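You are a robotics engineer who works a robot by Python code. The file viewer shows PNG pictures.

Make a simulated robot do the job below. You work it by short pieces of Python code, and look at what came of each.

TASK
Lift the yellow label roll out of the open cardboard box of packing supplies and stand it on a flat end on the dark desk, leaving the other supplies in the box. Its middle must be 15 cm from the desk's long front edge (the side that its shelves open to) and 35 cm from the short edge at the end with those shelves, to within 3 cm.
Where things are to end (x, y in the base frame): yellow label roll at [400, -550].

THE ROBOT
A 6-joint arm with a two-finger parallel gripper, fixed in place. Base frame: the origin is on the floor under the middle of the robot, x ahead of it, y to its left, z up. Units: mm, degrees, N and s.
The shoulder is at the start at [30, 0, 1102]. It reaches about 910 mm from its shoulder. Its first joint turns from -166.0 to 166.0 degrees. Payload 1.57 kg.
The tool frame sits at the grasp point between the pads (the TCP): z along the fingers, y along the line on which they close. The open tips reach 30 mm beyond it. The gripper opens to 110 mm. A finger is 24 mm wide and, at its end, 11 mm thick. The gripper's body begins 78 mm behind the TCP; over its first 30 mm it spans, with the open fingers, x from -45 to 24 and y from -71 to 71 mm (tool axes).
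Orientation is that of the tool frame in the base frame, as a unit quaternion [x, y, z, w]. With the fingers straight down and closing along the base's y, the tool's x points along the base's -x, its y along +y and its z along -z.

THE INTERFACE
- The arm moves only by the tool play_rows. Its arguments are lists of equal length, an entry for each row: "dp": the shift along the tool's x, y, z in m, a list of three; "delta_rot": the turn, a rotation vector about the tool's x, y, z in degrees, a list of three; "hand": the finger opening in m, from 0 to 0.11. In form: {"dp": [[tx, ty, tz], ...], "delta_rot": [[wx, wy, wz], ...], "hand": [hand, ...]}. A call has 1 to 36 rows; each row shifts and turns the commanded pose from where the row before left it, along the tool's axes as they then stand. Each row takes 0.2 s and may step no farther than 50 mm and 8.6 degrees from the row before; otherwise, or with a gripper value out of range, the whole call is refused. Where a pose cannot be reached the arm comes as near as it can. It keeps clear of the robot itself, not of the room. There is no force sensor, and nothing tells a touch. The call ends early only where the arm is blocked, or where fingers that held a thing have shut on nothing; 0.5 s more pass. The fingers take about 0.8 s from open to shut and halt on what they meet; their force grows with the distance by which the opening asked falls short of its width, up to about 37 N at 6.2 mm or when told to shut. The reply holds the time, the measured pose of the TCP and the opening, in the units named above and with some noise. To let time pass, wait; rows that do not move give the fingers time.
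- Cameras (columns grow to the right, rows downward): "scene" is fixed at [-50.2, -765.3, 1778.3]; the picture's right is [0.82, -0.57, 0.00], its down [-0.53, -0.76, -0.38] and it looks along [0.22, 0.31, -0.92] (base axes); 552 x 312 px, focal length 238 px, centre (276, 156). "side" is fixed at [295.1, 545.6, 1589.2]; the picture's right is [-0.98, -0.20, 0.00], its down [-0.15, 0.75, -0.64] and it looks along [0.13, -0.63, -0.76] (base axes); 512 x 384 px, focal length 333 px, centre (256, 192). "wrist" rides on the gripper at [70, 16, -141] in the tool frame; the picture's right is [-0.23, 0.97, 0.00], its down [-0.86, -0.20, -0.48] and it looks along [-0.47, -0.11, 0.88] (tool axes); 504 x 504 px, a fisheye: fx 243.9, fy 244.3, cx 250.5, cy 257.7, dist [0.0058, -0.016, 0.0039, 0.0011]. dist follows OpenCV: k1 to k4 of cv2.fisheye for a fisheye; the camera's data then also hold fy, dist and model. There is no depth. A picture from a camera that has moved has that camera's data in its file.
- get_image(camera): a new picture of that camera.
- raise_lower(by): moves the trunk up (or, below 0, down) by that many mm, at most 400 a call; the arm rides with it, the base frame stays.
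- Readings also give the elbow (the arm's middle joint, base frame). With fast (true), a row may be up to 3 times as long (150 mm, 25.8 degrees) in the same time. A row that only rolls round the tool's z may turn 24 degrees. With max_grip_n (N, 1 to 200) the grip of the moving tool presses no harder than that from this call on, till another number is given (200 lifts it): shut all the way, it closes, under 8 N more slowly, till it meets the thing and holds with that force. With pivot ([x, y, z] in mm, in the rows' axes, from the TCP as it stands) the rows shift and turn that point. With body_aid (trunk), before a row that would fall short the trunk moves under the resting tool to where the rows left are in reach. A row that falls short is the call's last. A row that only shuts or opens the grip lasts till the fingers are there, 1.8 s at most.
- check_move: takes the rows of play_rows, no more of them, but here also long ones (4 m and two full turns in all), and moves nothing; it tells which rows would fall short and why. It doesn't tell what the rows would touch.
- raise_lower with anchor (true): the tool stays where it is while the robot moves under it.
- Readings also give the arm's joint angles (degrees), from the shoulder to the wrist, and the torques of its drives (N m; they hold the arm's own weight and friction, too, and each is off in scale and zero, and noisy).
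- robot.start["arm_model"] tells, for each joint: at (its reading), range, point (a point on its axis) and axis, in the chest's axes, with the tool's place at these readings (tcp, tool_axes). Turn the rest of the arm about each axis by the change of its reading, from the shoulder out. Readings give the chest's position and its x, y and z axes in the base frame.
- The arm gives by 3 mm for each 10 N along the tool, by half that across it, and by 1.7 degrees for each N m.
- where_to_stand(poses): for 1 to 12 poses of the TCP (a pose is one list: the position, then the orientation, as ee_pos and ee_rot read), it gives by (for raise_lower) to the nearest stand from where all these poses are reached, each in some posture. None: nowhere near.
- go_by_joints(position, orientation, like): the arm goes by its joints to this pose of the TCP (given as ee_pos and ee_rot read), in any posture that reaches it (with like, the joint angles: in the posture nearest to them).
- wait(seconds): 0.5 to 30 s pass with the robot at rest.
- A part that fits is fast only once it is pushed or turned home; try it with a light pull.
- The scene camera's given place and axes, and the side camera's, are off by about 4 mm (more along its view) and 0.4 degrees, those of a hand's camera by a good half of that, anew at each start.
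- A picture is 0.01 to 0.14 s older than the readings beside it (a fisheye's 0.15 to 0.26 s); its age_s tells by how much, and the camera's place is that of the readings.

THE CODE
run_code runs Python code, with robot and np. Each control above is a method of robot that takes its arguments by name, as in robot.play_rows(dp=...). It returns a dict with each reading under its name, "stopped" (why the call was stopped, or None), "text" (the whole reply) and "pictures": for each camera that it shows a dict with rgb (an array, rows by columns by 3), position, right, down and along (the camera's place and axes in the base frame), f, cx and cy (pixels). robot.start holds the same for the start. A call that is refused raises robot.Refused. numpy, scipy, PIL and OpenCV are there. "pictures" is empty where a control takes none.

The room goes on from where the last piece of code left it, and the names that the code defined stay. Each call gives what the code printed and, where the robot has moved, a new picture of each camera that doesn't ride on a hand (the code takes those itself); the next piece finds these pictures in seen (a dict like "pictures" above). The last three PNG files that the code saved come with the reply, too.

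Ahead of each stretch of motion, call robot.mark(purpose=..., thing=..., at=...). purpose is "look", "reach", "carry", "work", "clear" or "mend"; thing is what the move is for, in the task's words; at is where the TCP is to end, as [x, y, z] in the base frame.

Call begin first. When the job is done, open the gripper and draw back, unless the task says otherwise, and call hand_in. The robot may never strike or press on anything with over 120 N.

Request:
begin()

```text
The code runs in /workdir/runs/start0.
time: 0.0
ee_pos: [308.0, -335.9, 993.6]
ee_rot: [0.0, 1.0, 0.001, -0.001]
gripper_width: 110.0
joint angles: [50.4, 22.7, 0.0, 106.0, -16.1, 60.0, -66.5]
joint torques: [0.24, -14.42, 0.54, -7.11, -0.17, 0.23, 0.22]
elbow: [135.1, -126.7, 1403.3]
trunk travel left (down, up): [-95.0, 495.0]
chest position: [0.7, 0.2, 1101.7]
chest axes: [[1.0, 0.0, 0.0], [0.0, 1.0, 0.0], [0.0, 0.0, 1.0]]
at 0 s; pictures: scene, side
```

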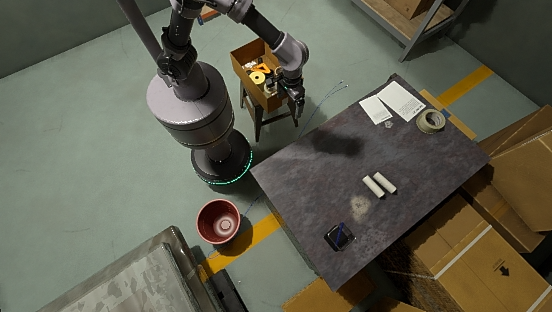

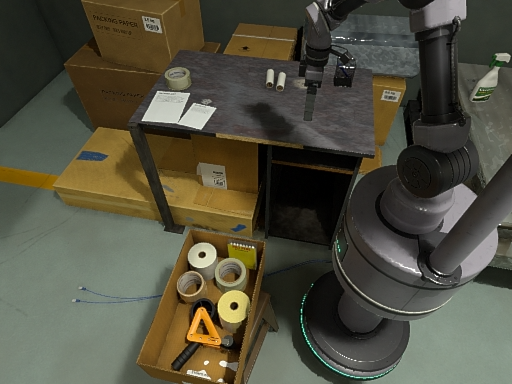

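```python
from PIL import Image
import cv2, json
print({k:v for k,v in robot.start.items() if k not in ('pictures',)})
P={}
for c in ('scene','side','wrist'):
    r=robot.get_image(camera=c); P[c]=r['pictures'][c]
    print(c,{k:v for k,v in P[c].items() if k!='rgb'})
def crop(p,box,s,name):
    im=Image.fromarray(p['rgb']).crop(box); im=im.resize((im.width*s,im.height*s),Image.BICUBIC); im.save(name)
crop(P['side'],(120,215,300,384),6,'a.png')
crop(P['scene'],(210,20,330,140),8,'b.png')
crop(P['wrist'],(0,0,504,504),2,'c.png')
```

```text
{'stopped': None, 'text': 'time: 0.0\nee_pos: [308.0, -335.9, 993.6]\nee_rot: [0.0, 1.0, 0.001, -0.001]\ngripper_width: 110.0\njoint angles: [50.4, 22.7, 0.0, 106.0, -16.1, 60.0, -66.5]\njoint torques: [0.24, -14.42, 0.54, -7.11, -0.17, 0.23, 0.22]\nelbow: [135.1, -126.7, 1403.3]\ntrunk travel left (down, up): [-95.0, 495.0]\nchest position: [0.7, 0.2, 1101.7]\nchest axes: [[1.0, 0.0, 0.0], [0.0, 1.0, 0.0], [0.0, 0.0, 1.0]]', 'time': 0.0, 'ee_pos': [308.0, -335.9, 993.6], 'ee_rot': [0.0, 1.0, 0.001, -0.001], 'gripper_width': 110.0, 'joint angles': [50.4, 22.7, 0.0, 106.0, -16.1, 60.0, -66.5], 'joint torques': [0.24, -14.42, 0.54, -7.11, -0.17, 0.23, 0.22], 'elbow': [135.1, -126.7, 1403.3], 'trunk travel left (down, up)': [-95.0, 495.0], 'chest position': [0.7, 0.2, 1101.7], 'chest axes': [[1.0, 0.0, 0.0], [0.0, 1.0, 0.0], [0.0, 0.0, 1.0]], 'arm_model': {'at': [50.41, 22.66, 0.0, 106.02, -16.11, 60.01, -66.52], 'range': [[-164.0, 164.0], [-84.0, 118.0], [0.0, 0.0], [2.0, 147.0], [-164.0, 164.0], [-164.0, 164.0], [-172.0, 172.0]], 'point': [[30.0, 0.0, -161.9], [30.0, 0.0, 0.0], [55.3, -30.6, 95.0], [135.7, -127.9, 302.6], [200.7, -206.4, 267.8], [307.8, -336.0, 133.2], [307.8, -336.0, 63.1]], 'axis': [[0.0, 0.0, -1.0], [0.7707, 0.6372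, 0.0], [0.0, 0.0, 0.0], [0.7707, 0.6372, 0.0], [0.4974, -0.6016, -0.625], [0.7942, 0.345, -0.5002], [0.0, 0.0, -1.0]], 'slides': [False, False, False, False, False, False, False], 'tcp': [307.8, -336.0, -109.9], 'tool_axes': [[-1.0, 0.0001, 0.0], [0.0001, 1.0, 0.0], [0.0, 0.0, -1.0]]}}
scene {'position': array([ -50.2, -765.3, 1778.3]), 'right': array([ 0.8214, -0.5703,  0.    ]), 'down': array([-0.5269, -0.7589, -0.3827]), 'along': array([ 0.2183,  0.3144, -0.9239]), 'f': 237.8, 'cx': 276.0, 'cy': 156.0, 'age_s': 0.052}
side {'position': array([ 295.1,  545.6, 1589.2]), 'right': array([-0.9797, -0.2004,  0.    ]), 'down': array([-0.1532,  0.7488, -0.6449]), 'along': array([ 0.1293, -0.6318, -0.7643]), 'f': 333.3, 'cx': 256.0, 'cy': 192.0, 'age_s': 0.037}
wrist {'position': array([ 238.2, -321. , 1133.4]), 'right': array([2.270e-01, 9.739e-01, 6.000e-04]), 'down': array([ 0.8551, -0.1996,  0.4786]), 'along': array([ 0.4661, -0.108 , -0.8781]), 'f': 243.9, 'cx': 250.5, 'cy': 257.7, 'fy': 244.3, 'dist': array([ 0.0058, -0.016 ,  0.0039,  0.0011]), 'model': 'fisheye', 'age_s': 0.186}
at 0 s; pictures: a.png, b.png, c.png
```

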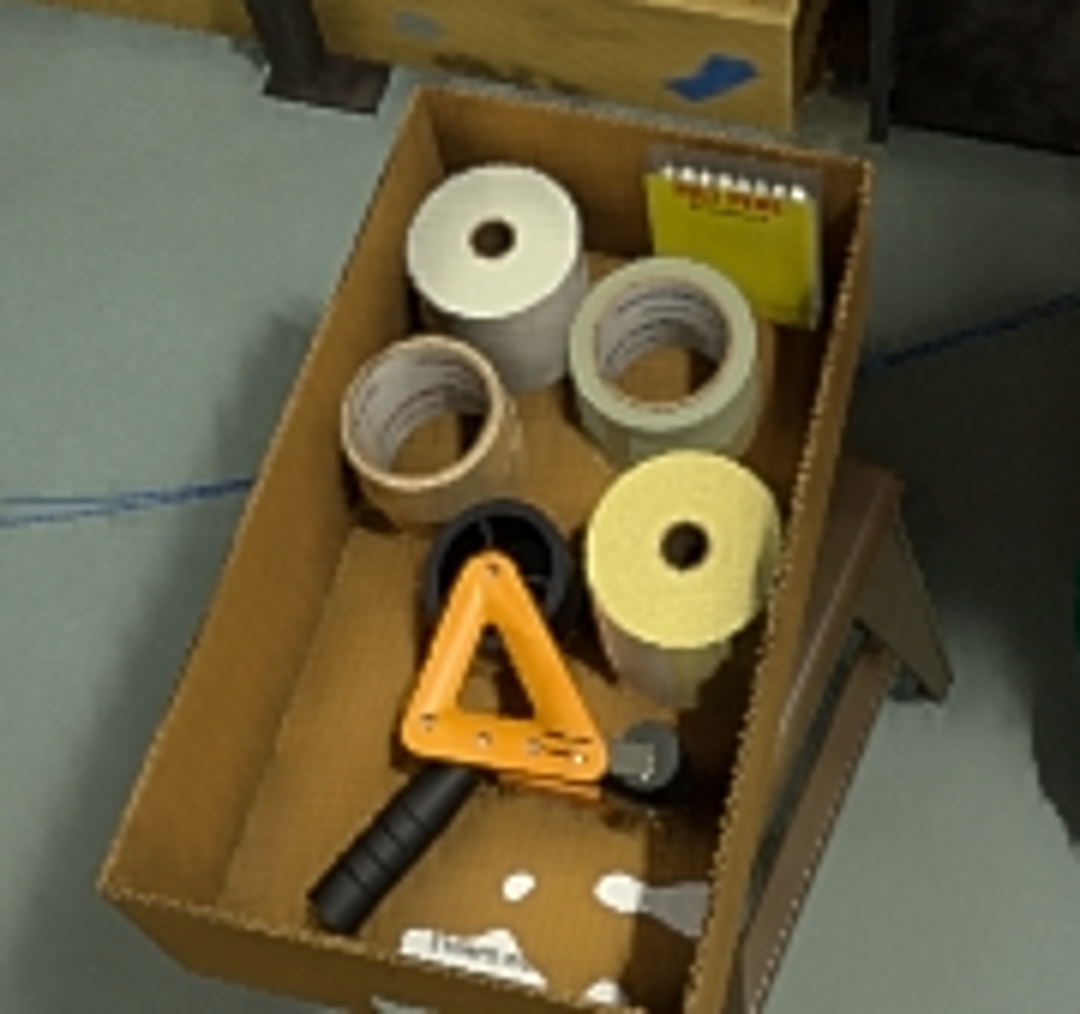

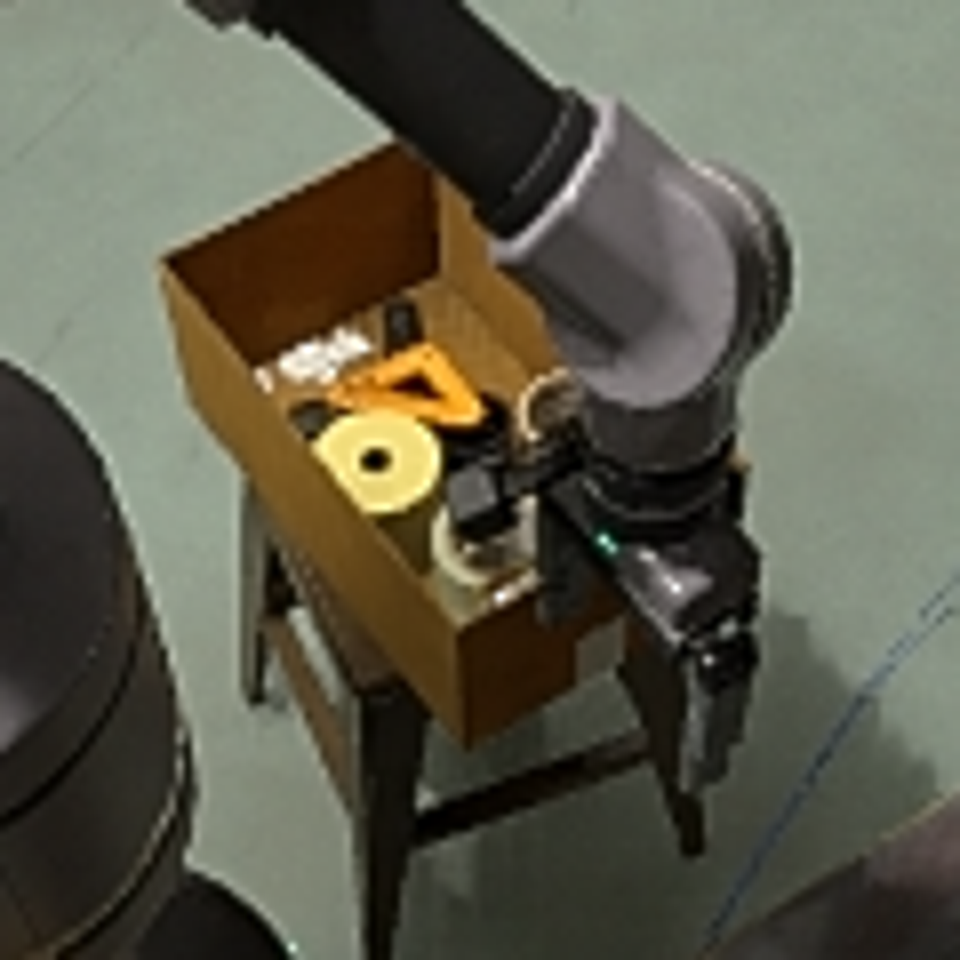

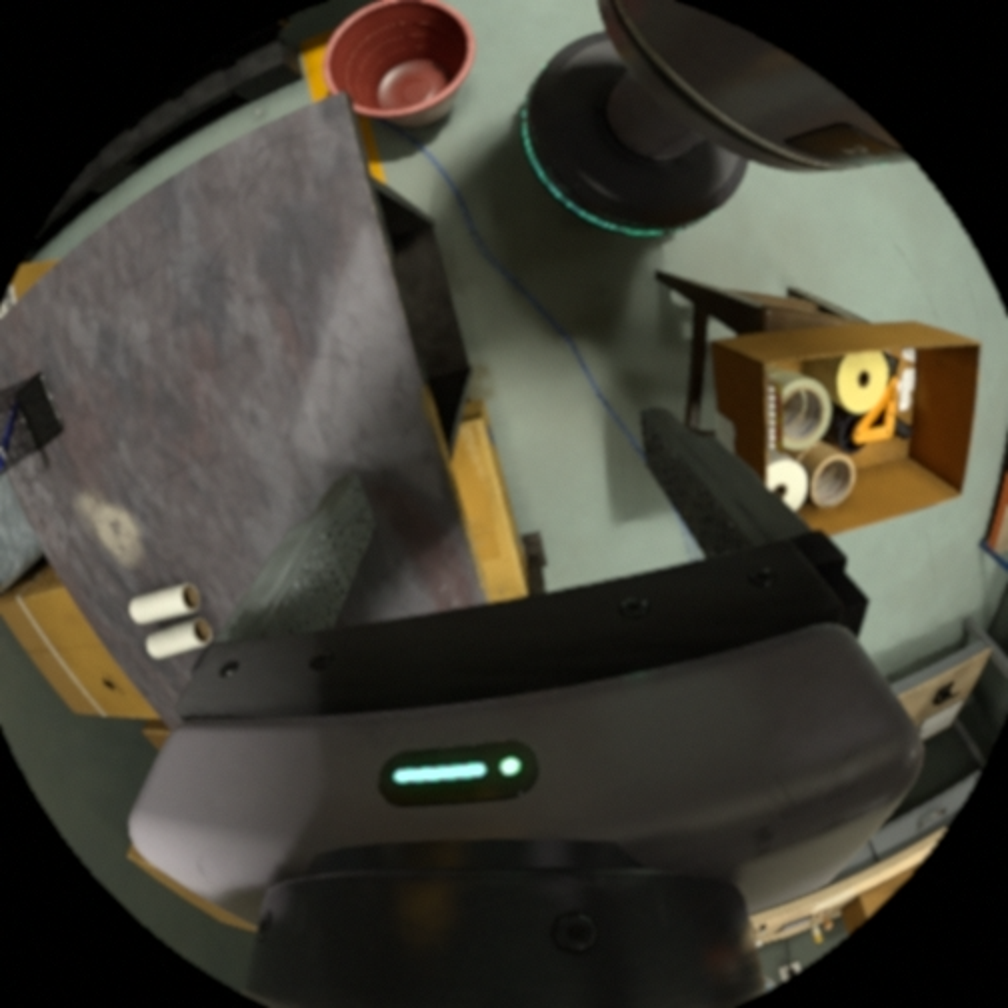

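```python
from scipy.spatial.transform import Rotation as R
np.set_printoptions(precision=1,suppress=True)
def ray(p,uv):
    u,v=uv
    if p.get('model')=='fisheye':
        x=(u-p['cx'])/p['f']; y=(v-p['cy'])/p['fy']; td=np.hypot(x,y); t=td; k=p['dist']
        for i in range(30): t=td/(1+k[0]*t**2+k[1]*t**4+k[2]*t**6+k[3]*t**8)
        d=np.array([x/td*np.sin(t),y/td*np.sin(t),np.cos(t)])
    else: d=np.array([(u-p['cx'])/p['f'],(v-p['cy'])/p['f'],1])
    w=d[0]*np.array(p['right'])+d[1]*np.array(p['down'])+d[2]*np.array(p['along'])
    return np.array(p['position'],float),w/np.linalg.norm(w)
def proj(p,X):
    X=np.atleast_2d(X)-p['position']; x=X@p['right']; y=X@p['down']; z=X@p['along']
    if p.get('model')=='fisheye':
        r=np.hypot(x,y); t=np.arctan2(r,z); k=p['dist']; td=t*(1+k[0]*t**2+k[1]*t**4+k[2]*t**6+k[3]*t**8)
        return np.c_[p['cx']+p['f']*td*x/r,p['cy']+p['fy']*td*y/r]
    return np.c_[p['cx']+p['f']*x/z,p['cy']+p['f']*y/z]
def tri(*obs):
    A=np.zeros((3,3));b=np.zeros(3);rs=[ray(*o) for o in obs]
    for o,d in rs:
        M=np.eye(3)-np.outer(d,d);A+=M;b+=M@o
    X=np.linalg.solve(A,b)
    return X,[round(float(np.linalg.norm(np.cross(X-o,d))),1) for o,d in rs]
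def onz(p,uv,z):
    o,d=ray(p,uv); return o+d*(z-o[2])/d[2]
sd=lambda u,v:(P['side'],(120+u/6,215+v/6))
sc=lambda u,v:(P['scene'],(210+u/8,20+v/8))
wr=lambda u,v:(P['wrist'],(u/2,v/2))
print('roll',tri(sd(685,546),sc(376,459),wr(864,379)),tri(sd(685,546),sc(376,459)))
print('corner near -y',tri(sd(868,162),sc(462,630),wr(714,344)))
print('corner far +y',tri(sd(103,886),sc(420,130)))
print('corner far -y',tri(sd(418,88),sc(750,465)))
print('white',tri(sd(492,238),wr(780,490)))
crop(P['side'],(110,30,400,260),4,'a.png')
crop(P['scene'],(235,55,505,305),4,'b.png')
crop(P['wrist'],(340,140,504,290),6,'c.png')
```

```text
roll (array([444.6, 166.6, 561.9]), [2.4, 3.7, 1.3]) (array([445.2, 166.6, 562.2]), [3.0, 3.0])
corner near -y (array([381.1, -64.4, 598.6]), [9.1, 29.8, 35.5])
corner far +y (array([645.8, 389.8, 620.3]), [3.4, 3.4])
corner far -y (array([654.1, -44.2, 617.8]), [2.7, 2.7])
white (array([594.6,  14.2, 561.7]), [1.3, 1.3])
at 0 s; pictures: a.png, b.png, c.png
```

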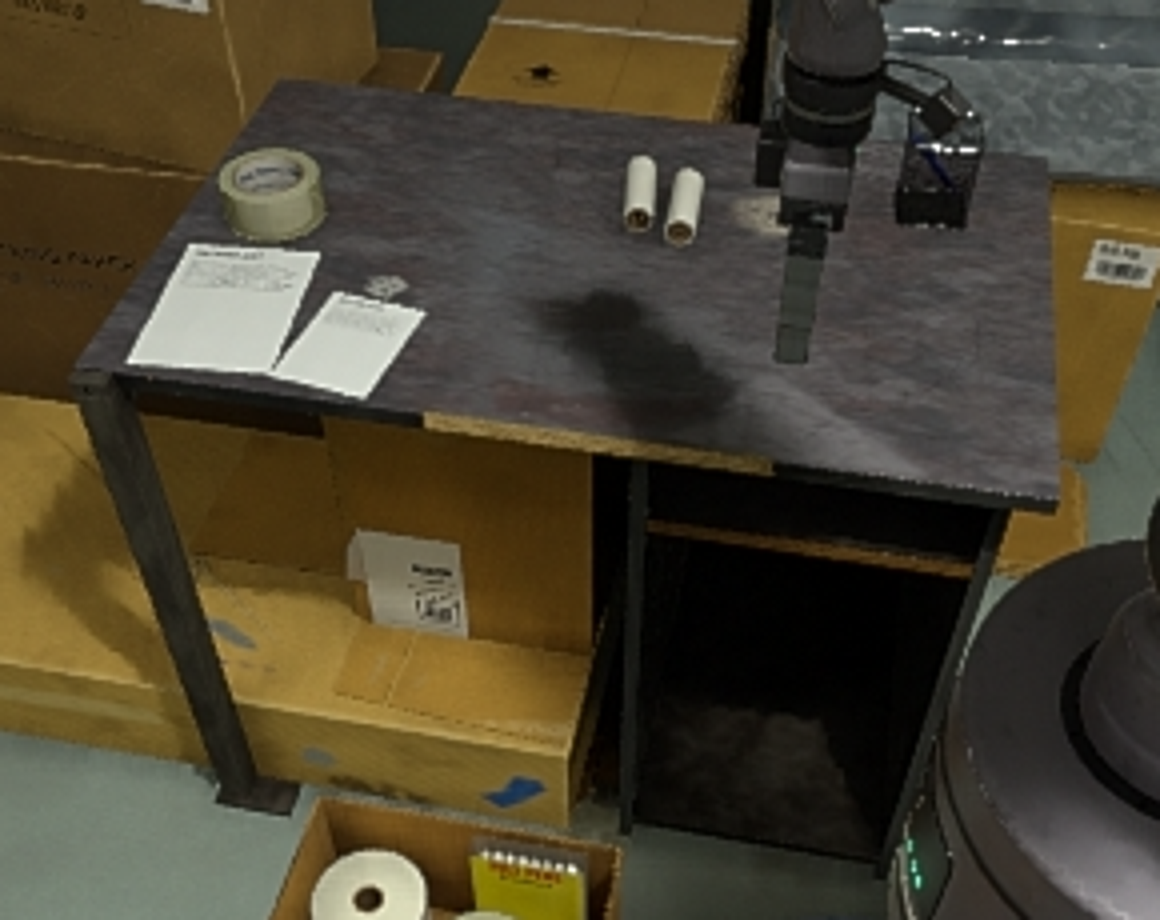

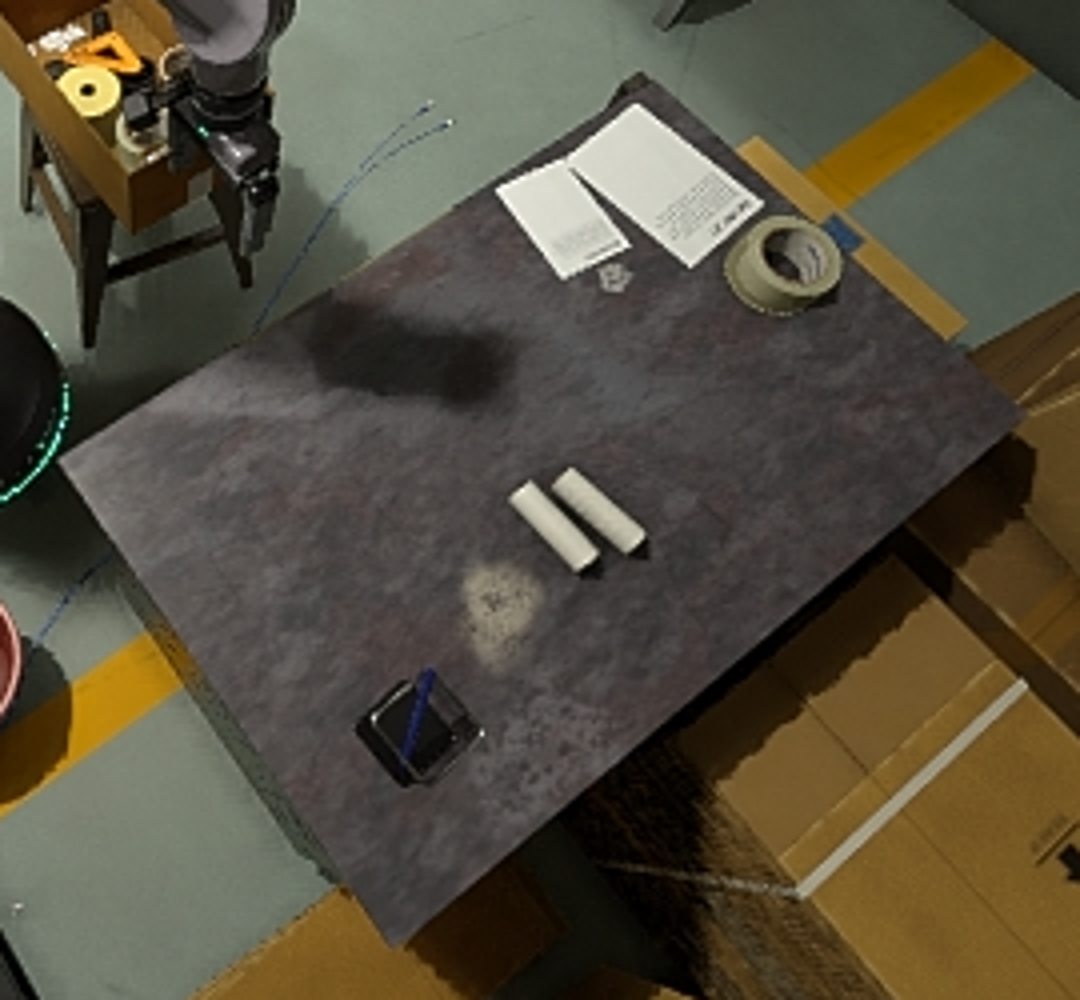

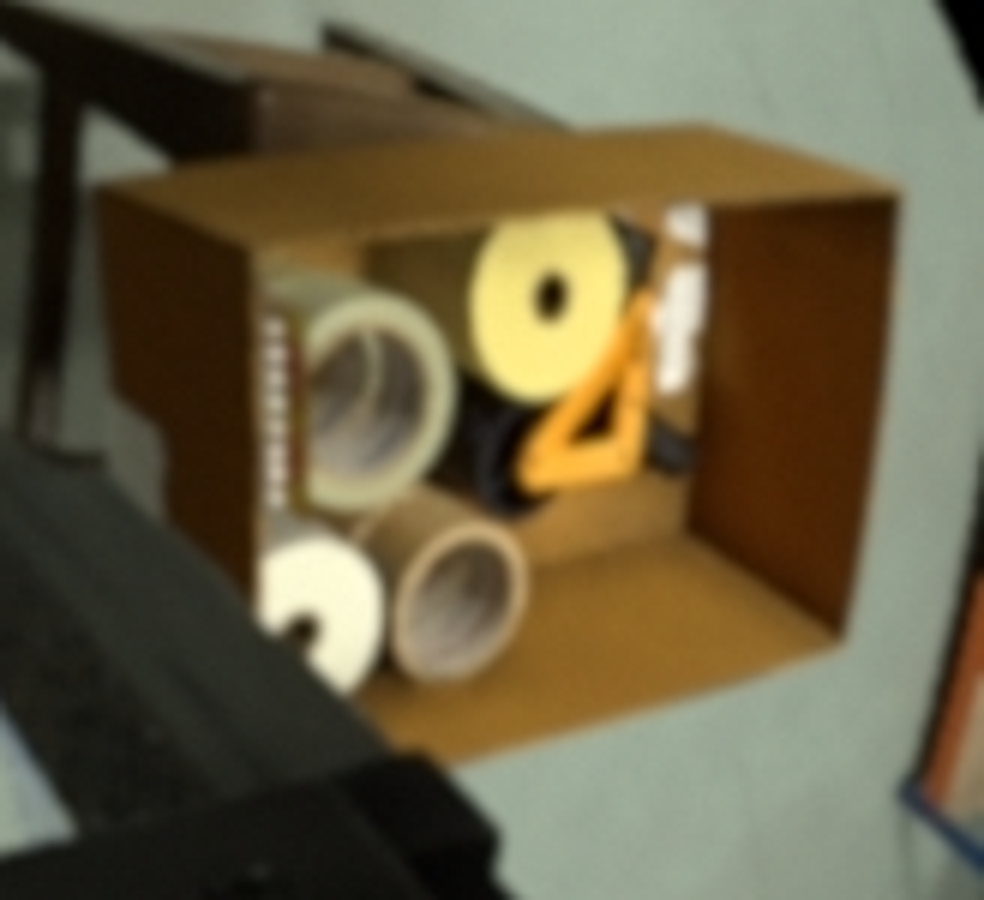

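```python
sd2=lambda u,v:(P['side'],(110+u/4,30+v/4))
sc2=lambda u,v:(P['scene'],(235+u/4,55+v/4))
wr2=lambda u,v:(P['wrist'],(340+u/6,140+v/6))
print('desk near front',tri(sd2(1060,499),sc2(59,460),wr(346,93)))
print('desk near back',tri(sd2(1047,158),sc2(395,947)))
print('desk far back',tri(sd2(279,80),sc2(1026,415)))
print('paper',tri(sd2(128,361),sc2(636,103)),tri(sd2(364,398),sc2(496,188)),tri(sd2(425,312),sc2(564,278)),tri(sd2(320,252),sc2(690,267)))
print('box near -y',tri(sd(868,162),sc(462,630),wr2(252,250)))
print('box near +y',tri(sc(160,263),wr2(903,193)))
print('box far +y',tri(sd(103,886),wr2(845,642)))
print('box bottom near -y',tri(sc(468,750),wr2(95,190)))
print('box floor far +y',tri(sc(441,275),wr2(688,530)))
print('roll',tri(sd(685,546),sc(376,459),wr2(550,297)))
for uv in [(587,555),(782,540),(685,450),(680,647)]: print(onz(*sd(*uv),562))
print('hole');
for uv in [(661,546),(709,546)]: print(onz(*sd(*uv),562))
print('green tape',tri(sd(663,345),wr2(365,402)))
print('brown tape',tri(sd(424,413),wr2(461,598)))
print('orange',tri(sd(493,568),wr2(535,472)),tri(sd(425,730),wr2(635,460)))
```

```text
desk near front (array([  53.4, -402.8,  752.1]), [4.3, 2.0, 3.9])
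desk near back (array([  52.8, -994.7,  758. ]), [1.6, 1.6])
desk far back (array([1008.8, -999. ,  752.6]), [1.4, 1.4])
paper (array([ 958.1, -419.7,  756.2]), [0.5, 0.5]) (array([ 711.3, -413.8,  755.3]), [1.6, 1.6]) (array([ 691.1, -560. ,  754.7]), [1.1, 1.1]) (array([ 830.6, -637.9,  756.6]), [0.5, 0.5])
box near -y (array([387. , -44.7, 621.2]), [1.1, 3.6, 2.6])
box near +y (array([383.1, 369. , 637.9]), [0.2, 0.2])
box far +y (array([647.9, 389.5, 622.8]), [0.6, 0.6])
box bottom near -y (array([392.1, -40.1, 451.5]), [1.4, 1.4])
box floor far +y (array([629.7, 354.8, 498.1]), [3.5, 3.5])
roll (array([444.7, 166.4, 561.3]), [2.4, 3.7, 1.4])
[491.  182.3 562. ]
[393.3 154.2 562. ]
[454.9 116.5 562. ]
[432.2 218.3 562. ]
hole
[454.5 170.  562. ]
[430. 165. 562.]
green tape (array([484.2,  54.6, 552.6]), [0.7, 0.7])
brown tape (array([601.3, 121.5, 554.2]), [0.5, 0.5])
orange (array([547.2, 186.9, 530.1]), [2.8, 2.8]) (array([556.2, 272.2, 524.3]), [1.7, 1.7])
at 0 s; pictures: none, as the robot has not moved
```

```python
def avgpic(c,n=6):
    ps=[robot.get_image(camera=c) for i in range(n)]
    p=dict(ps[-1]['pictures'][c]); p['rgb']=np.mean([q['pictures'][c]['rgb'] for q in ps],0).round().astype(np.uint8)
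    for k in ('position','right','down','along'): p[k]=np.mean([q['pictures'][c][k] for q in ps],0)
    return p,ps
S,ps=avgpic('side'); print(ps[-1]['text'], ps[-1].keys())
def circ(c,r,z,n=90):
    t=np.linspace(0,2*np.pi,n); return np.c_[c[0]+r*np.cos(t),c[1]+r*np.sin(t),np.full(n,z)]
def over(p,box,s,curves,name):
    im=np.array(Image.fromarray(p['rgb']).crop(box).resize(((box[2]-box[0])*s,(box[3]-box[1])*s),Image.BICUBIC))
    for X in curves:
        for u,v in proj(p,X): cv2.circle(im,(int((u-box[0])*s),int((v-box[1])*s)),1,(255,0,0),-1)
    Image.fromarray(im).save(name)
def fitc(pts):
    pts=np.array(pts)[:,:2];A=np.c_[2*pts,np.ones(len(pts))];s=np.linalg.lstsq(A,(pts**2).sum(1),rcond=None)[0];return s[:2],np.sqrt(s[2]+s[:2]@s[:2])
g=fitc([onz(*sd(*uv),553) for uv in [(570,350),(758,340),(665,256),(660,433)]]);print('green',g)
y=fitc([onz(*sd(*uv),562) for uv in [(587,555),(782,540),(685,450),(680,647)]]);print('yellow',y)
over(S,(170,230,280,360),8,[circ(*g,553),circ(*y,562),circ(*y,457),circ(*g,457)],'a.png')

def Rz(yaw): return R.from_euler('z',yaw,degrees=True)*R.from_quat([0,1,0,0])
def rows(p0,R0,ps,Rs,hand):
    dp=[];dr=[];p=np.array(p0,float);Rc=R0
    for q,Rq in zip(ps,Rs):
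        dp.append((Rc.inv().apply(q-p)/1000).tolist()); dr.append(np.degrees((Rc.inv()*Rq).as_rotvec()).tolist()); p=q;Rc=Rq
    return dict(dp=dp,delta_rot=dr,hand=[hand]*len(dp))
def ease(n):
    t=np.arange(1,n+1)/n; return 0.5-0.5*np.cos(np.pi*t)
def bez(C,s):
    from math import comb
    C=np.array(C,float);n=len(C)-1;t=np.linspace(0,1,600)[:,None]
    X=sum(comb(n,i)*t**i*(1-t)**(n-i)*C[i] for i in range(n+1))
    L=np.r_[0,np.cumsum(np.linalg.norm(np.diff(X,axis=0),axis=1))]
    return np.array([np.interp(s*L[-1],L,X[:,k]) for k in range(3)]).T
p0=np.array([308,-336,993.]);R0=Rz(0)
s=ease(21); path=bez([p0,[400,-100,920],[444.5,166.5,830],[444.5,166.5,680]],s)
rw=rows(p0,R0,path,[Rz(-22*min(1,a/0.9)) for a in s],0.11)
print(np.linalg.norm(rw['dp'],axis=1).max())
print(robot.check_move(**rw)['text'])
print(robot.where_to_stand(poses=[[444.5,166.5,550,*Rz(-22).as_quat()],[444.5,166.5,900,*Rz(-22).as_quat()],[400,-550,850,*Rz(-22).as_quat()],[400,-550,980,*Rz(-60).as_quat()]])['text'])
```

```text
taken dict_keys(['stopped', 'text', 'taken', 'pictures'])
green (array([483.4,  52.9]), np.float64(53.595571253825305))
yellow (array([442.5, 167.1]), np.float64(51.492522565242275))
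0.04779924998979156
every row is in reach
by: None
at 0 s; pictures: scene, side, a.png
```

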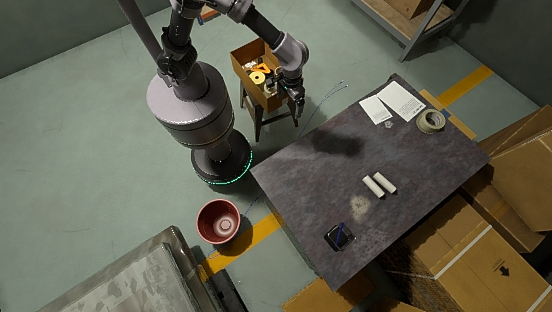

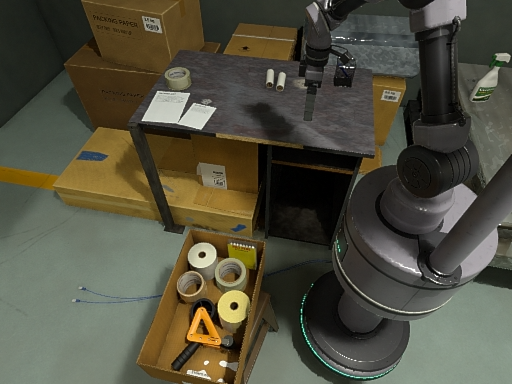

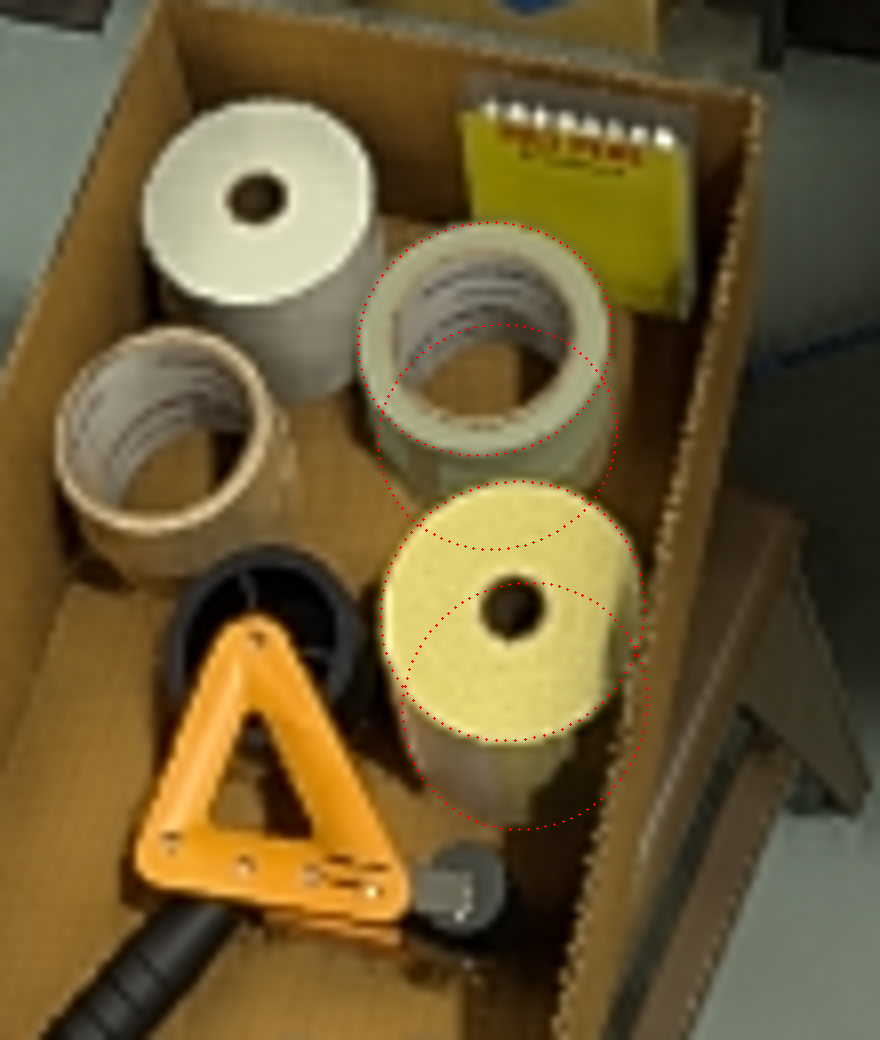

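```python
for pos in ([444.5,166.5,550],[400,-550,850],[400,-550,900],[400,-550,950]):
    for yaw in (-22,-60,-100):
        print(pos,yaw,robot.where_to_stand(poses=[[*pos,*Rz(yaw).as_quat()]])['text'],'|',robot.check_move(**rows(p0,R0,[np.array(pos,float)],[Rz(yaw)],0.11))['text'])
```

```text
[444.5, 166.5, 550] -22 by: 0.0 | every row is in reach
[444.5, 166.5, 550] -60 by: 0.0 | every row is in reach
[444.5, 166.5, 550] -100 by: 0.0 | every row is in reach
[400, -550, 850] -22 by: None | every row is in reach
[400, -550, 850] -60 by: None | every row is in reach
[400, -550, 850] -100 by: None | every row is in reach
[400, -550, 900] -22 by: None | every row is in reach
[400, -550, 900] -60 by: None | every row is in reach
[400, -550, 900] -100 by: None | every row is in reach
[400, -550, 950] -22 by: None | would fall short: row 1 (row 1: the arm is stretched; short by 6.0 mm and 0.0 degrees; the last pose is in reach with the trunk moved by 50.0 mm; with body_aid the robot looks for a place from which the rows are in reach)
[400, -550, 950] -60 by: None | would fall short: row 1 (row 1: the arm is stretched; short by 6.0 mm and 1.0 degrees; the last pose is in reach with the trunk moved by 50.0 mm; with body_aid the robot looks for a place from which the rows are in reach)
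[400, -550, 950] -100 by: None | would fall short: row 1 (row 1: the arm is stretched; short by 5.0 mm and 2.0 degrees; the last pose is in reach with the trunk moved by 50.0 mm; with body_aid the robot looks for a place from which the rows are in reach)
at 0 s; pictures: scene, side
```

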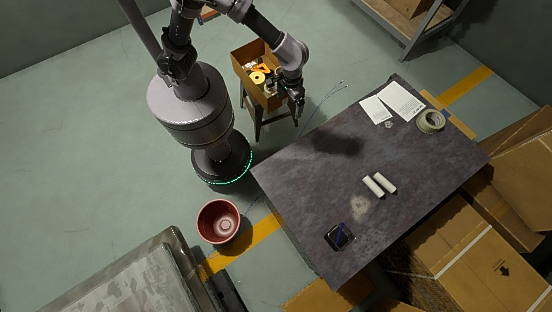

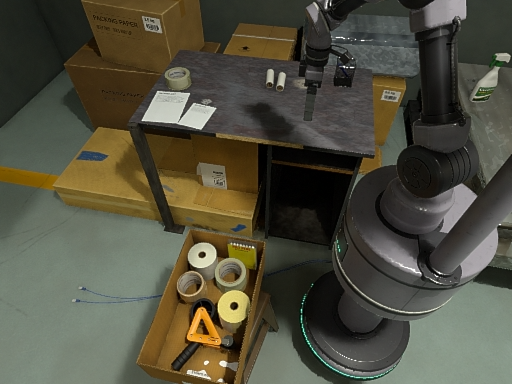

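```python
robot.mark(purpose='reach',thing='yellow label roll',at=[444.5,166.5,552])
r=robot.play_rows(**rw);print(r['text'])
W1,_=avgpic('wrist',5)
print({k:v for k,v in W1.items() if k!='rgb'})
over(W1,(0,0,504,504),2,[circ([444.5,166.5],51,562),circ(*g,553)],'a.png')
over(W1,(150,110,370,310),5,[circ([444.5,166.5],51,562),circ([444.5,166.5],12.5,562,30),circ(*g,553)],'b.png')
```

```text
time: 4.7
ee_pos: [444.0, 166.3, 678.3]
ee_rot: [0.191, 0.982, 0.0, 0.001]
gripper_width: 110.0
joint angles: [-22.0, 64.4, 0.0, 100.0, -4.8, 18.0, 39.7]
joint torques: [0.39, -19.32, 0.53, -3.74, -0.1, 0.19, 0.22]
elbow: [333.0, 123.4, 1218.7]
joints allow a turn about the tool's z of: [130.0, -210.0]
trunk travel left (down, up): [-95.0, 495.0]
chest position: [0.7, 0.1, 1101.7]
chest axes: [[1.0, 0.0, 0.0], [0.0, 1.0, 0.0001], [0.0, -0.0001, 1.0]]
{'position': array([385.9, 207.2, 820.5]), 'right': array([ 0.6,  0.8, -0. ]), 'down': array([ 0.7, -0.5,  0.5]), 'along': array([ 0.4, -0.3, -0.9]), 'f': 243.9, 'cx': 250.5, 'cy': 257.7, 'fy': 244.3, 'dist': array([ 0., -0.,  0.,  0.]), 'model': 'fisheye', 'age_s': 0.208}
at 5 s; pictures: scene, side, a.png, b.png
```

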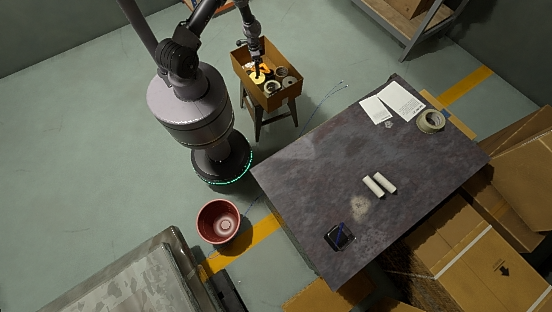

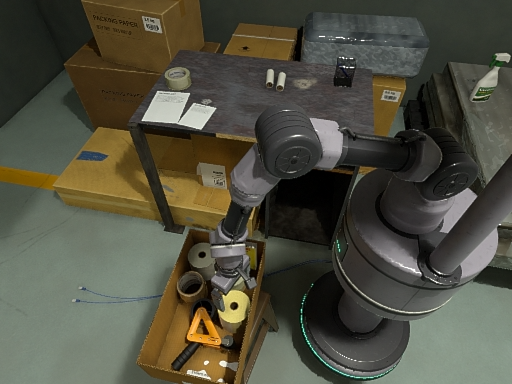

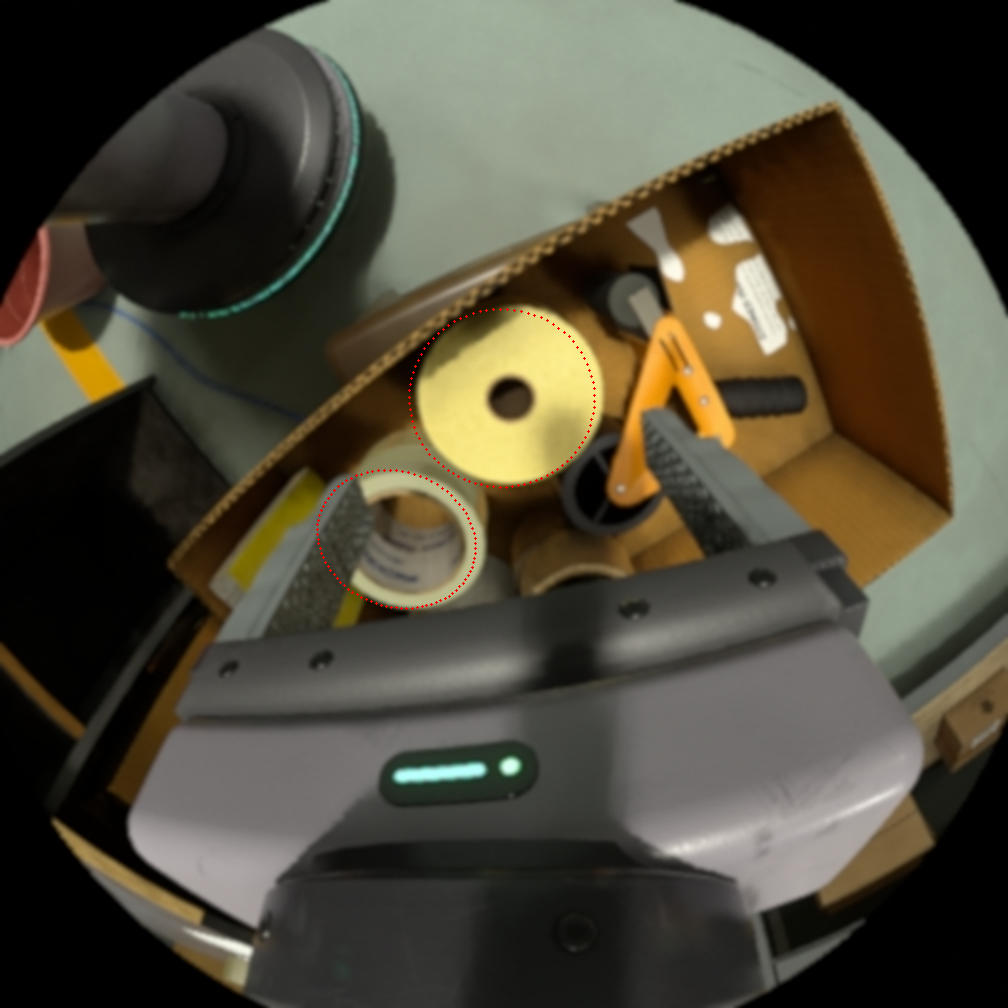

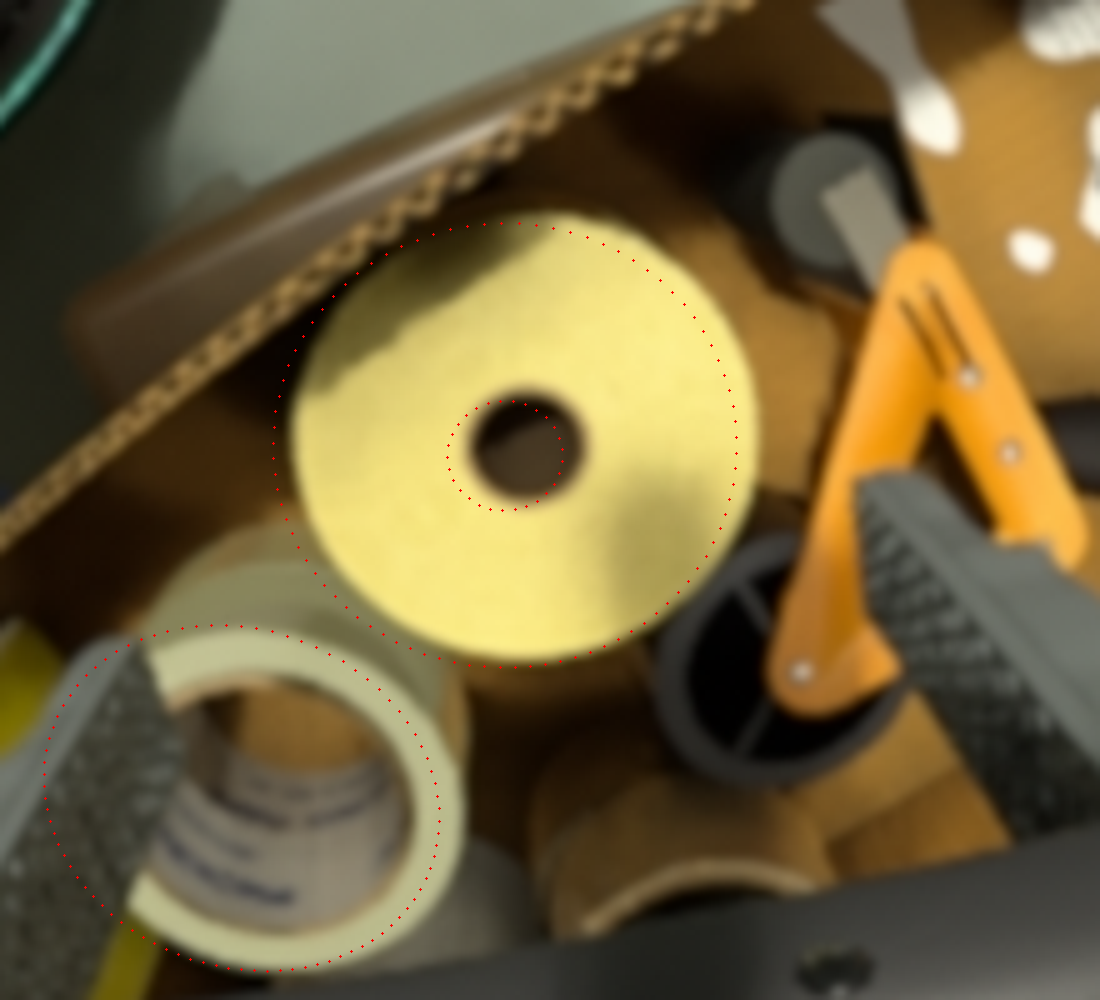

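```python
w1=lambda u,v:(W1,(150+u/5,110+v/5))
print(tri(w1(527,445),wr2(550,297)),tri(w1(527,445),wr2(550,297),sd(685,546),sc(376,459)))
pts=[(291,440),(758,430),(530,210),(520,660),(700,290),(350,595),(690,590)]
for z in (558,562,566): print(z,fitc([onz(*w1(*uv),z) for uv in pts]),onz(*w1(527,445),z))
print('green',fitc([onz(*w1(*uv),553) for uv in [(148,648),(250,625),(380,668),(463,810),(400,935),(280,968),(130,905)]]))
print('wall',[onz(*w1(*uv),621) for uv in [(10,530),(300,295),(720,10)]])
print('roller',onz(*w1(835,200),525), 'orange',onz(*w1(880,290),528),onz(*w1(820,470),528))
def toolpose(p):
    # tool pose from camera pose
    pass
T=np.array(r['ee_pos']);Rt=R.from_quat(r['ee_rot'])
print('cam in tool',Rt.inv().apply(W1['position']-T))
def fing(T,Rt,w=55):
    out=[]
    for sg in (1,-1):
        for x in (-12,12): out.append(T+Rt.apply([[x,sg*w,z] for z in np.linspace(-40,30,15)]))
        out.append(T+Rt.apply([[x,sg*w,30] for x in np.linspace(-12,12,9)]))
        out.append(T+Rt.apply([[12,sg*(w+d),30] for d in np.linspace(0,11,5)]))
    return out
over(W1,(90,170,420,340),4,fing(T,Rt),'a.png')
crop(seen['side'],(190,220,280,340),8,'b.png')
```

```text
(array([446.1, 171. , 555. ]), [0.5, 0.5]) (array([445.4, 168.4, 559.5]), [3.1, 1.5, 3.4, 3.9])
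558 (array([445.8, 170.3]), np.float64(52.2667311029857)) [446.  171.3 558. ]
562 (array([444.9, 170.9]), np.float64(51.47028567665506)) [445.1 171.9 562. ]
566 (array([443.9, 171.4]), np.float64(50.673840250322385)) [444.1 172.4 566. ]
green (array([486.8,  59.1]), np.float64(52.890487602994526))
wall [array([388.5,  96.1, 621. ]), array([388.8, 164.7, 621. ]), array([388.6, 246.7, 621. ])]
roller [443.5 264.1 525. ] orange [467.8 261.7 528. ] [499.5 225.1 528. ]
cam in tool [  68.9   16.2 -142.3]
at 5 s; pictures: a.png, b.png
```

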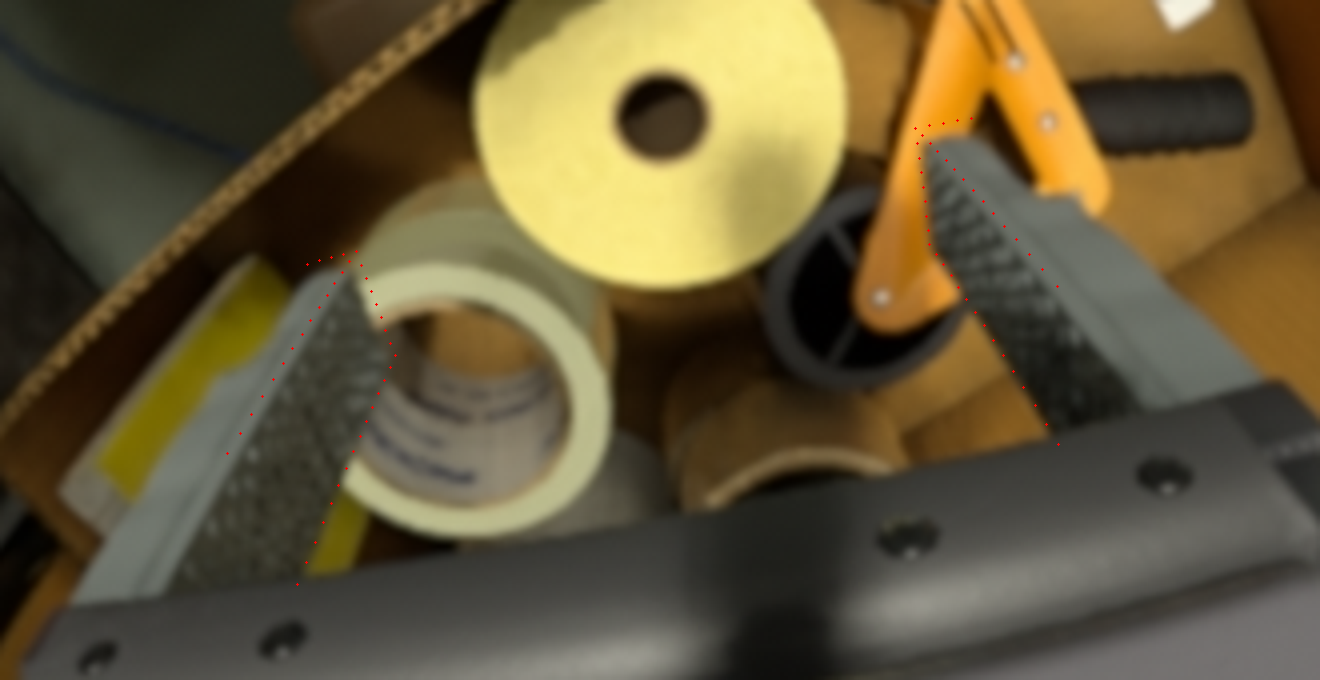

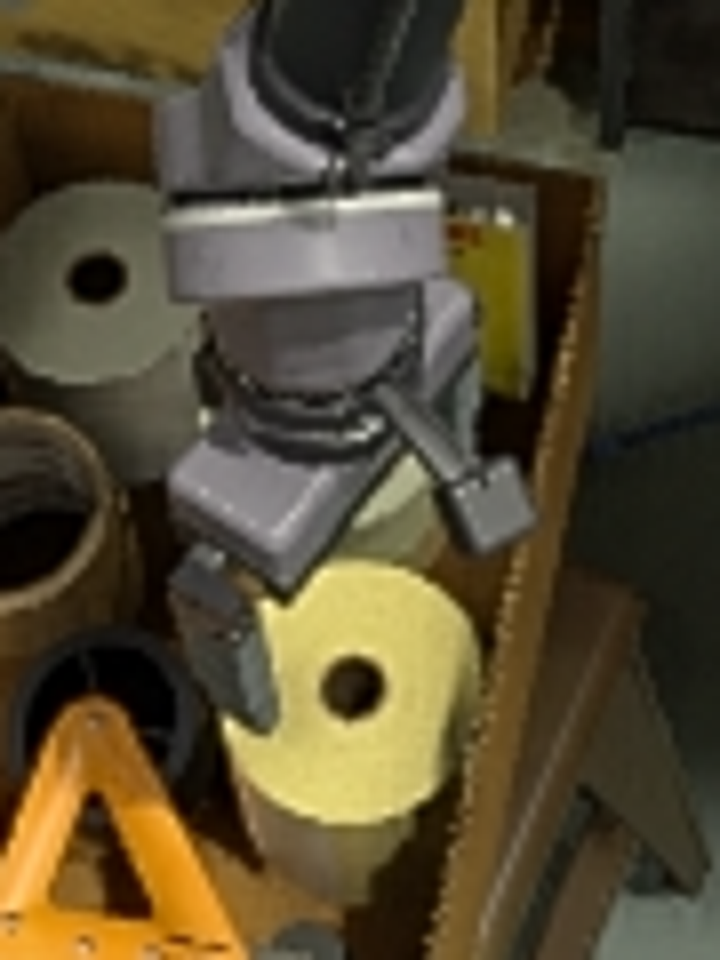

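```python
cmd=np.array([444.5,166.5,680.]);Rc=Rz(-22)
goal=np.array([445.8,171,603.])
path=bez([cmd,[445.8,171,650],goal],ease(5))
r=robot.play_rows(**rows(cmd,Rc,path,[Rc]*5,0.11));print(r['text']);cmd=goal
W2,_=avgpic('wrist',6)
T=np.array(r['ee_pos']);Rt=R.from_quat(r['ee_rot'])
print(W2['position'],Rt.inv().apply(W2['position']-T))
def foot(T,Rt,z):
    out=[]
    for sg in (1,-1):
        q=[[x,sg*y,0] for x in np.linspace(-12,12,9) for y in (55,66)]+[[x,sg*y,0] for x in (-12,12) for y in np.linspace(55,66,5)]
        X=T+Rt.apply(q);X[:,2]=z;out.append(X)
    return out
over(W2,(120,110,400,340),4,[circ([445.8,170.5],52,558)]+foot(T,Rt,558),'a.png')
```

```text
time: 6.1
ee_pos: [444.4, 169.7, 601.0]
ee_rot: [0.191, 0.982, 0.0, 0.001]
gripper_width: 110.0
joint angles: [-22.3, 76.6, 0.0, 90.5, -4.0, 14.9, 40.9]
joint torques: [-0.26, -19.57, 0.48, -3.21, -0.1, 0.19, 0.28]
elbow: [343.7, 126.6, 1146.0]
joints allow a turn about the tool's z of: [130.0, -210.0]
trunk travel left (down, up): [-95.0, 495.0]
chest position: [0.7, 0.2, 1101.7]
chest axes: [[1.0, 0.0, 0.0], [0.0, 1.0, 0.0], [0.0, 0.0, 1.0]]
[386.4 212.9 743.7] [  69.7   18.4 -142.8]
at 6 s; pictures: scene, side, a.png
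```

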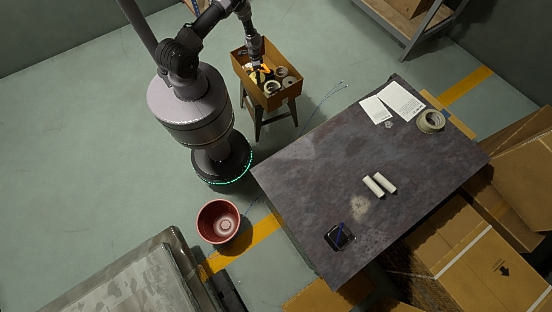

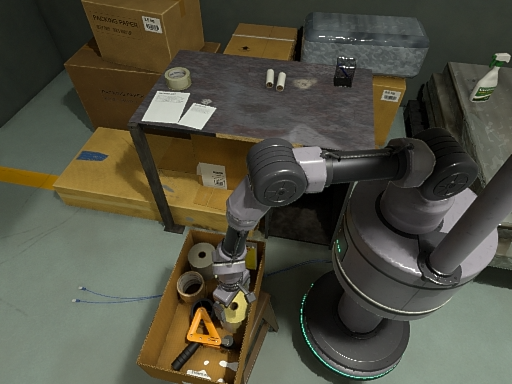

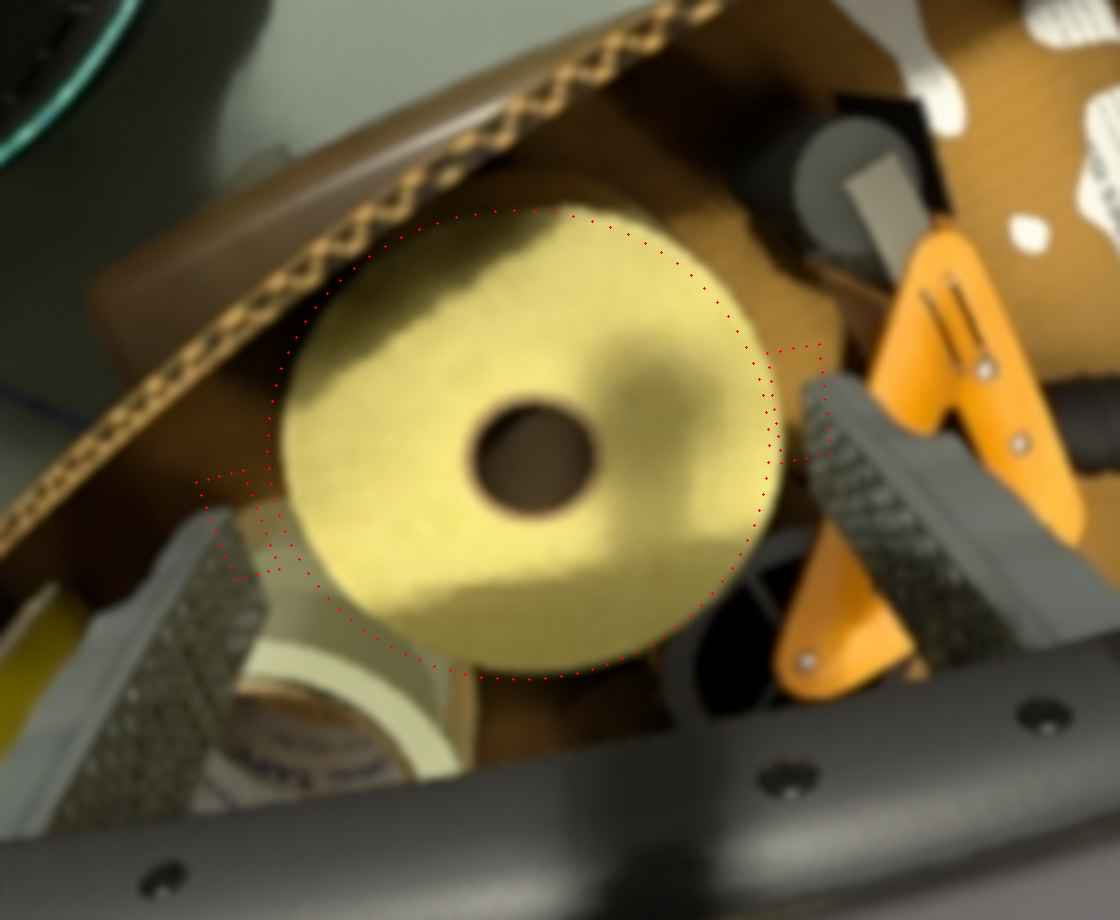

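```python
w2=lambda u,v:(W2,(120+u/4,110+v/4))
pts2=[(281,440),(786,440),(550,204),(530,671),(715,280),(365,608),(715,595)]
def tcp_from_cam(W):
    return W['position']-Rt.apply([70,16,-141])
print(tcp_from_cam(W1),tcp_from_cam(W2))
for z in (552,555,558,562):
    c,rr=fitc([onz(*w2(*uv),z) for uv in pts2]);h=onz(*w2(533,458),z)
    print(z,c,rr,h,'tool',Rt.inv().apply(np.r_[c,z]-tcp_from_cam(W2)),'W1',fitc([onz(*w1(*uv),z) for uv in pts]))
print(tri(w2(533,458),w1(527,445),wr2(550,297)))
print([p['pictures']['wrist']['position'] for p in _])
```

```text
[445.1 166.1 679.6] [445.6 171.8 602.8]
552 [447.9 172.9] 53.19322546492976 [447.8 172.7 552. ] tool [-1.6  1.9 50.8] W1 (array([447.1, 169.4]), np.float64(53.46139924248206))
555 [446.9 173.5] 52.360780621972175 [446.9 173.4 555. ] tool [-0.5  2.1 47.8] W1 (array([446.5, 169.9]), np.float64(52.864065172733554))
558 [445.9 174.2] 51.528335779020765 [445.9 174.  558. ] tool [ 0.6  2.3 44.8] W1 (array([445.8, 170.3]), np.float64(52.2667311029857))
562 [444.7 175. ] 50.41840932174336 [444.6 174.8 562. ] tool [ 2.1  2.6 40.8] W1 (array([444.9, 170.9]), np.float64(51.47028567665506))
(array([446.7, 172. , 553.8]), [1.2, 1.2, 0.7])
[array([386.4, 212.9, 743.7]), array([386.4, 212.9, 743.7]), array([386.4, 212.9, 743.7]), array([386.4, 212.9, 743.7]), array([386.4, 212.9, 743.7]), array([386.4, 212.9, 743.7])]
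at 6 s; pictures: none, as the robot has not moved
```

```python
Wt=dict(W2); Wt['position']=np.array([70,16,-141.])
for k in ('right','down','along'):
    vs=[Rz(0).inv().apply(P['wrist'][k]),Rz(-22).inv().apply(W1[k]),Rz(-22).inv().apply(W2[k])]
    print(k,np.array(vs)*1000); Wt[k]=np.mean(vs,0)
wt=lambda u,v:(Wt,(120+u/4,110+v/4))
for z in (26,28,30): print(z,[onz(*wt(*uv),z) for uv in [(232,508),(268,605),(805,385),(808,490)]])
for z in (42,45,48): print(z,fitc([onz(*wt(*uv),z) for uv in pts2]), fitc([onz(Wt,w1(*uv)[1],z+77) for uv in pts]))
```

```text
right [[-227.   973.9   -0.6]
 [-227.1  973.9    0.5]
 [-226.2  974.1   -0.8]]
down [[-855.1 -199.6 -478.6]
 [-854.7 -199.  -479.4]
 [-854.1 -198.7 -480.6]]
along [[-466.1 -108.   878.1]
 [-466.8 -109.4  877.5]
 [-468.3 -108.1  876.9]]
26 [array([ 11.4, -54.8,  26. ]), array([-10.5, -55.2,  26. ]), array([10.9, 55.1, 26. ]), array([-10. ,  53.3,  26. ])]
28 [array([ 10.7, -55.7,  28. ]), array([-11.4, -56. ,  28. ]), array([10.2, 55.6, 28. ]), array([-10.9,  53.8,  28. ])]
30 [array([ 10. , -56.5,  30. ]), array([-12.4, -56.9,  30. ]), array([ 9.5, 56.1, 30. ]), array([-11.9,  54.2,  30. ])]
42 (array([1.6, 2.5]), np.float64(50.74366045436508)) (array([1.2, 4.6]), np.float64(51.76752677844649))
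45 (array([0.5, 2.3]), np.float64(51.57552374050221)) (array([0.4, 4.4]), np.float64(52.36484439512086))
48 (array([-0.6,  2.1]), np.float64(52.40738702663935)) (array([-0.3,  4.3]), np.float64(52.96216201179525))
at 6 s; pictures: none, as the robot has not moved
```

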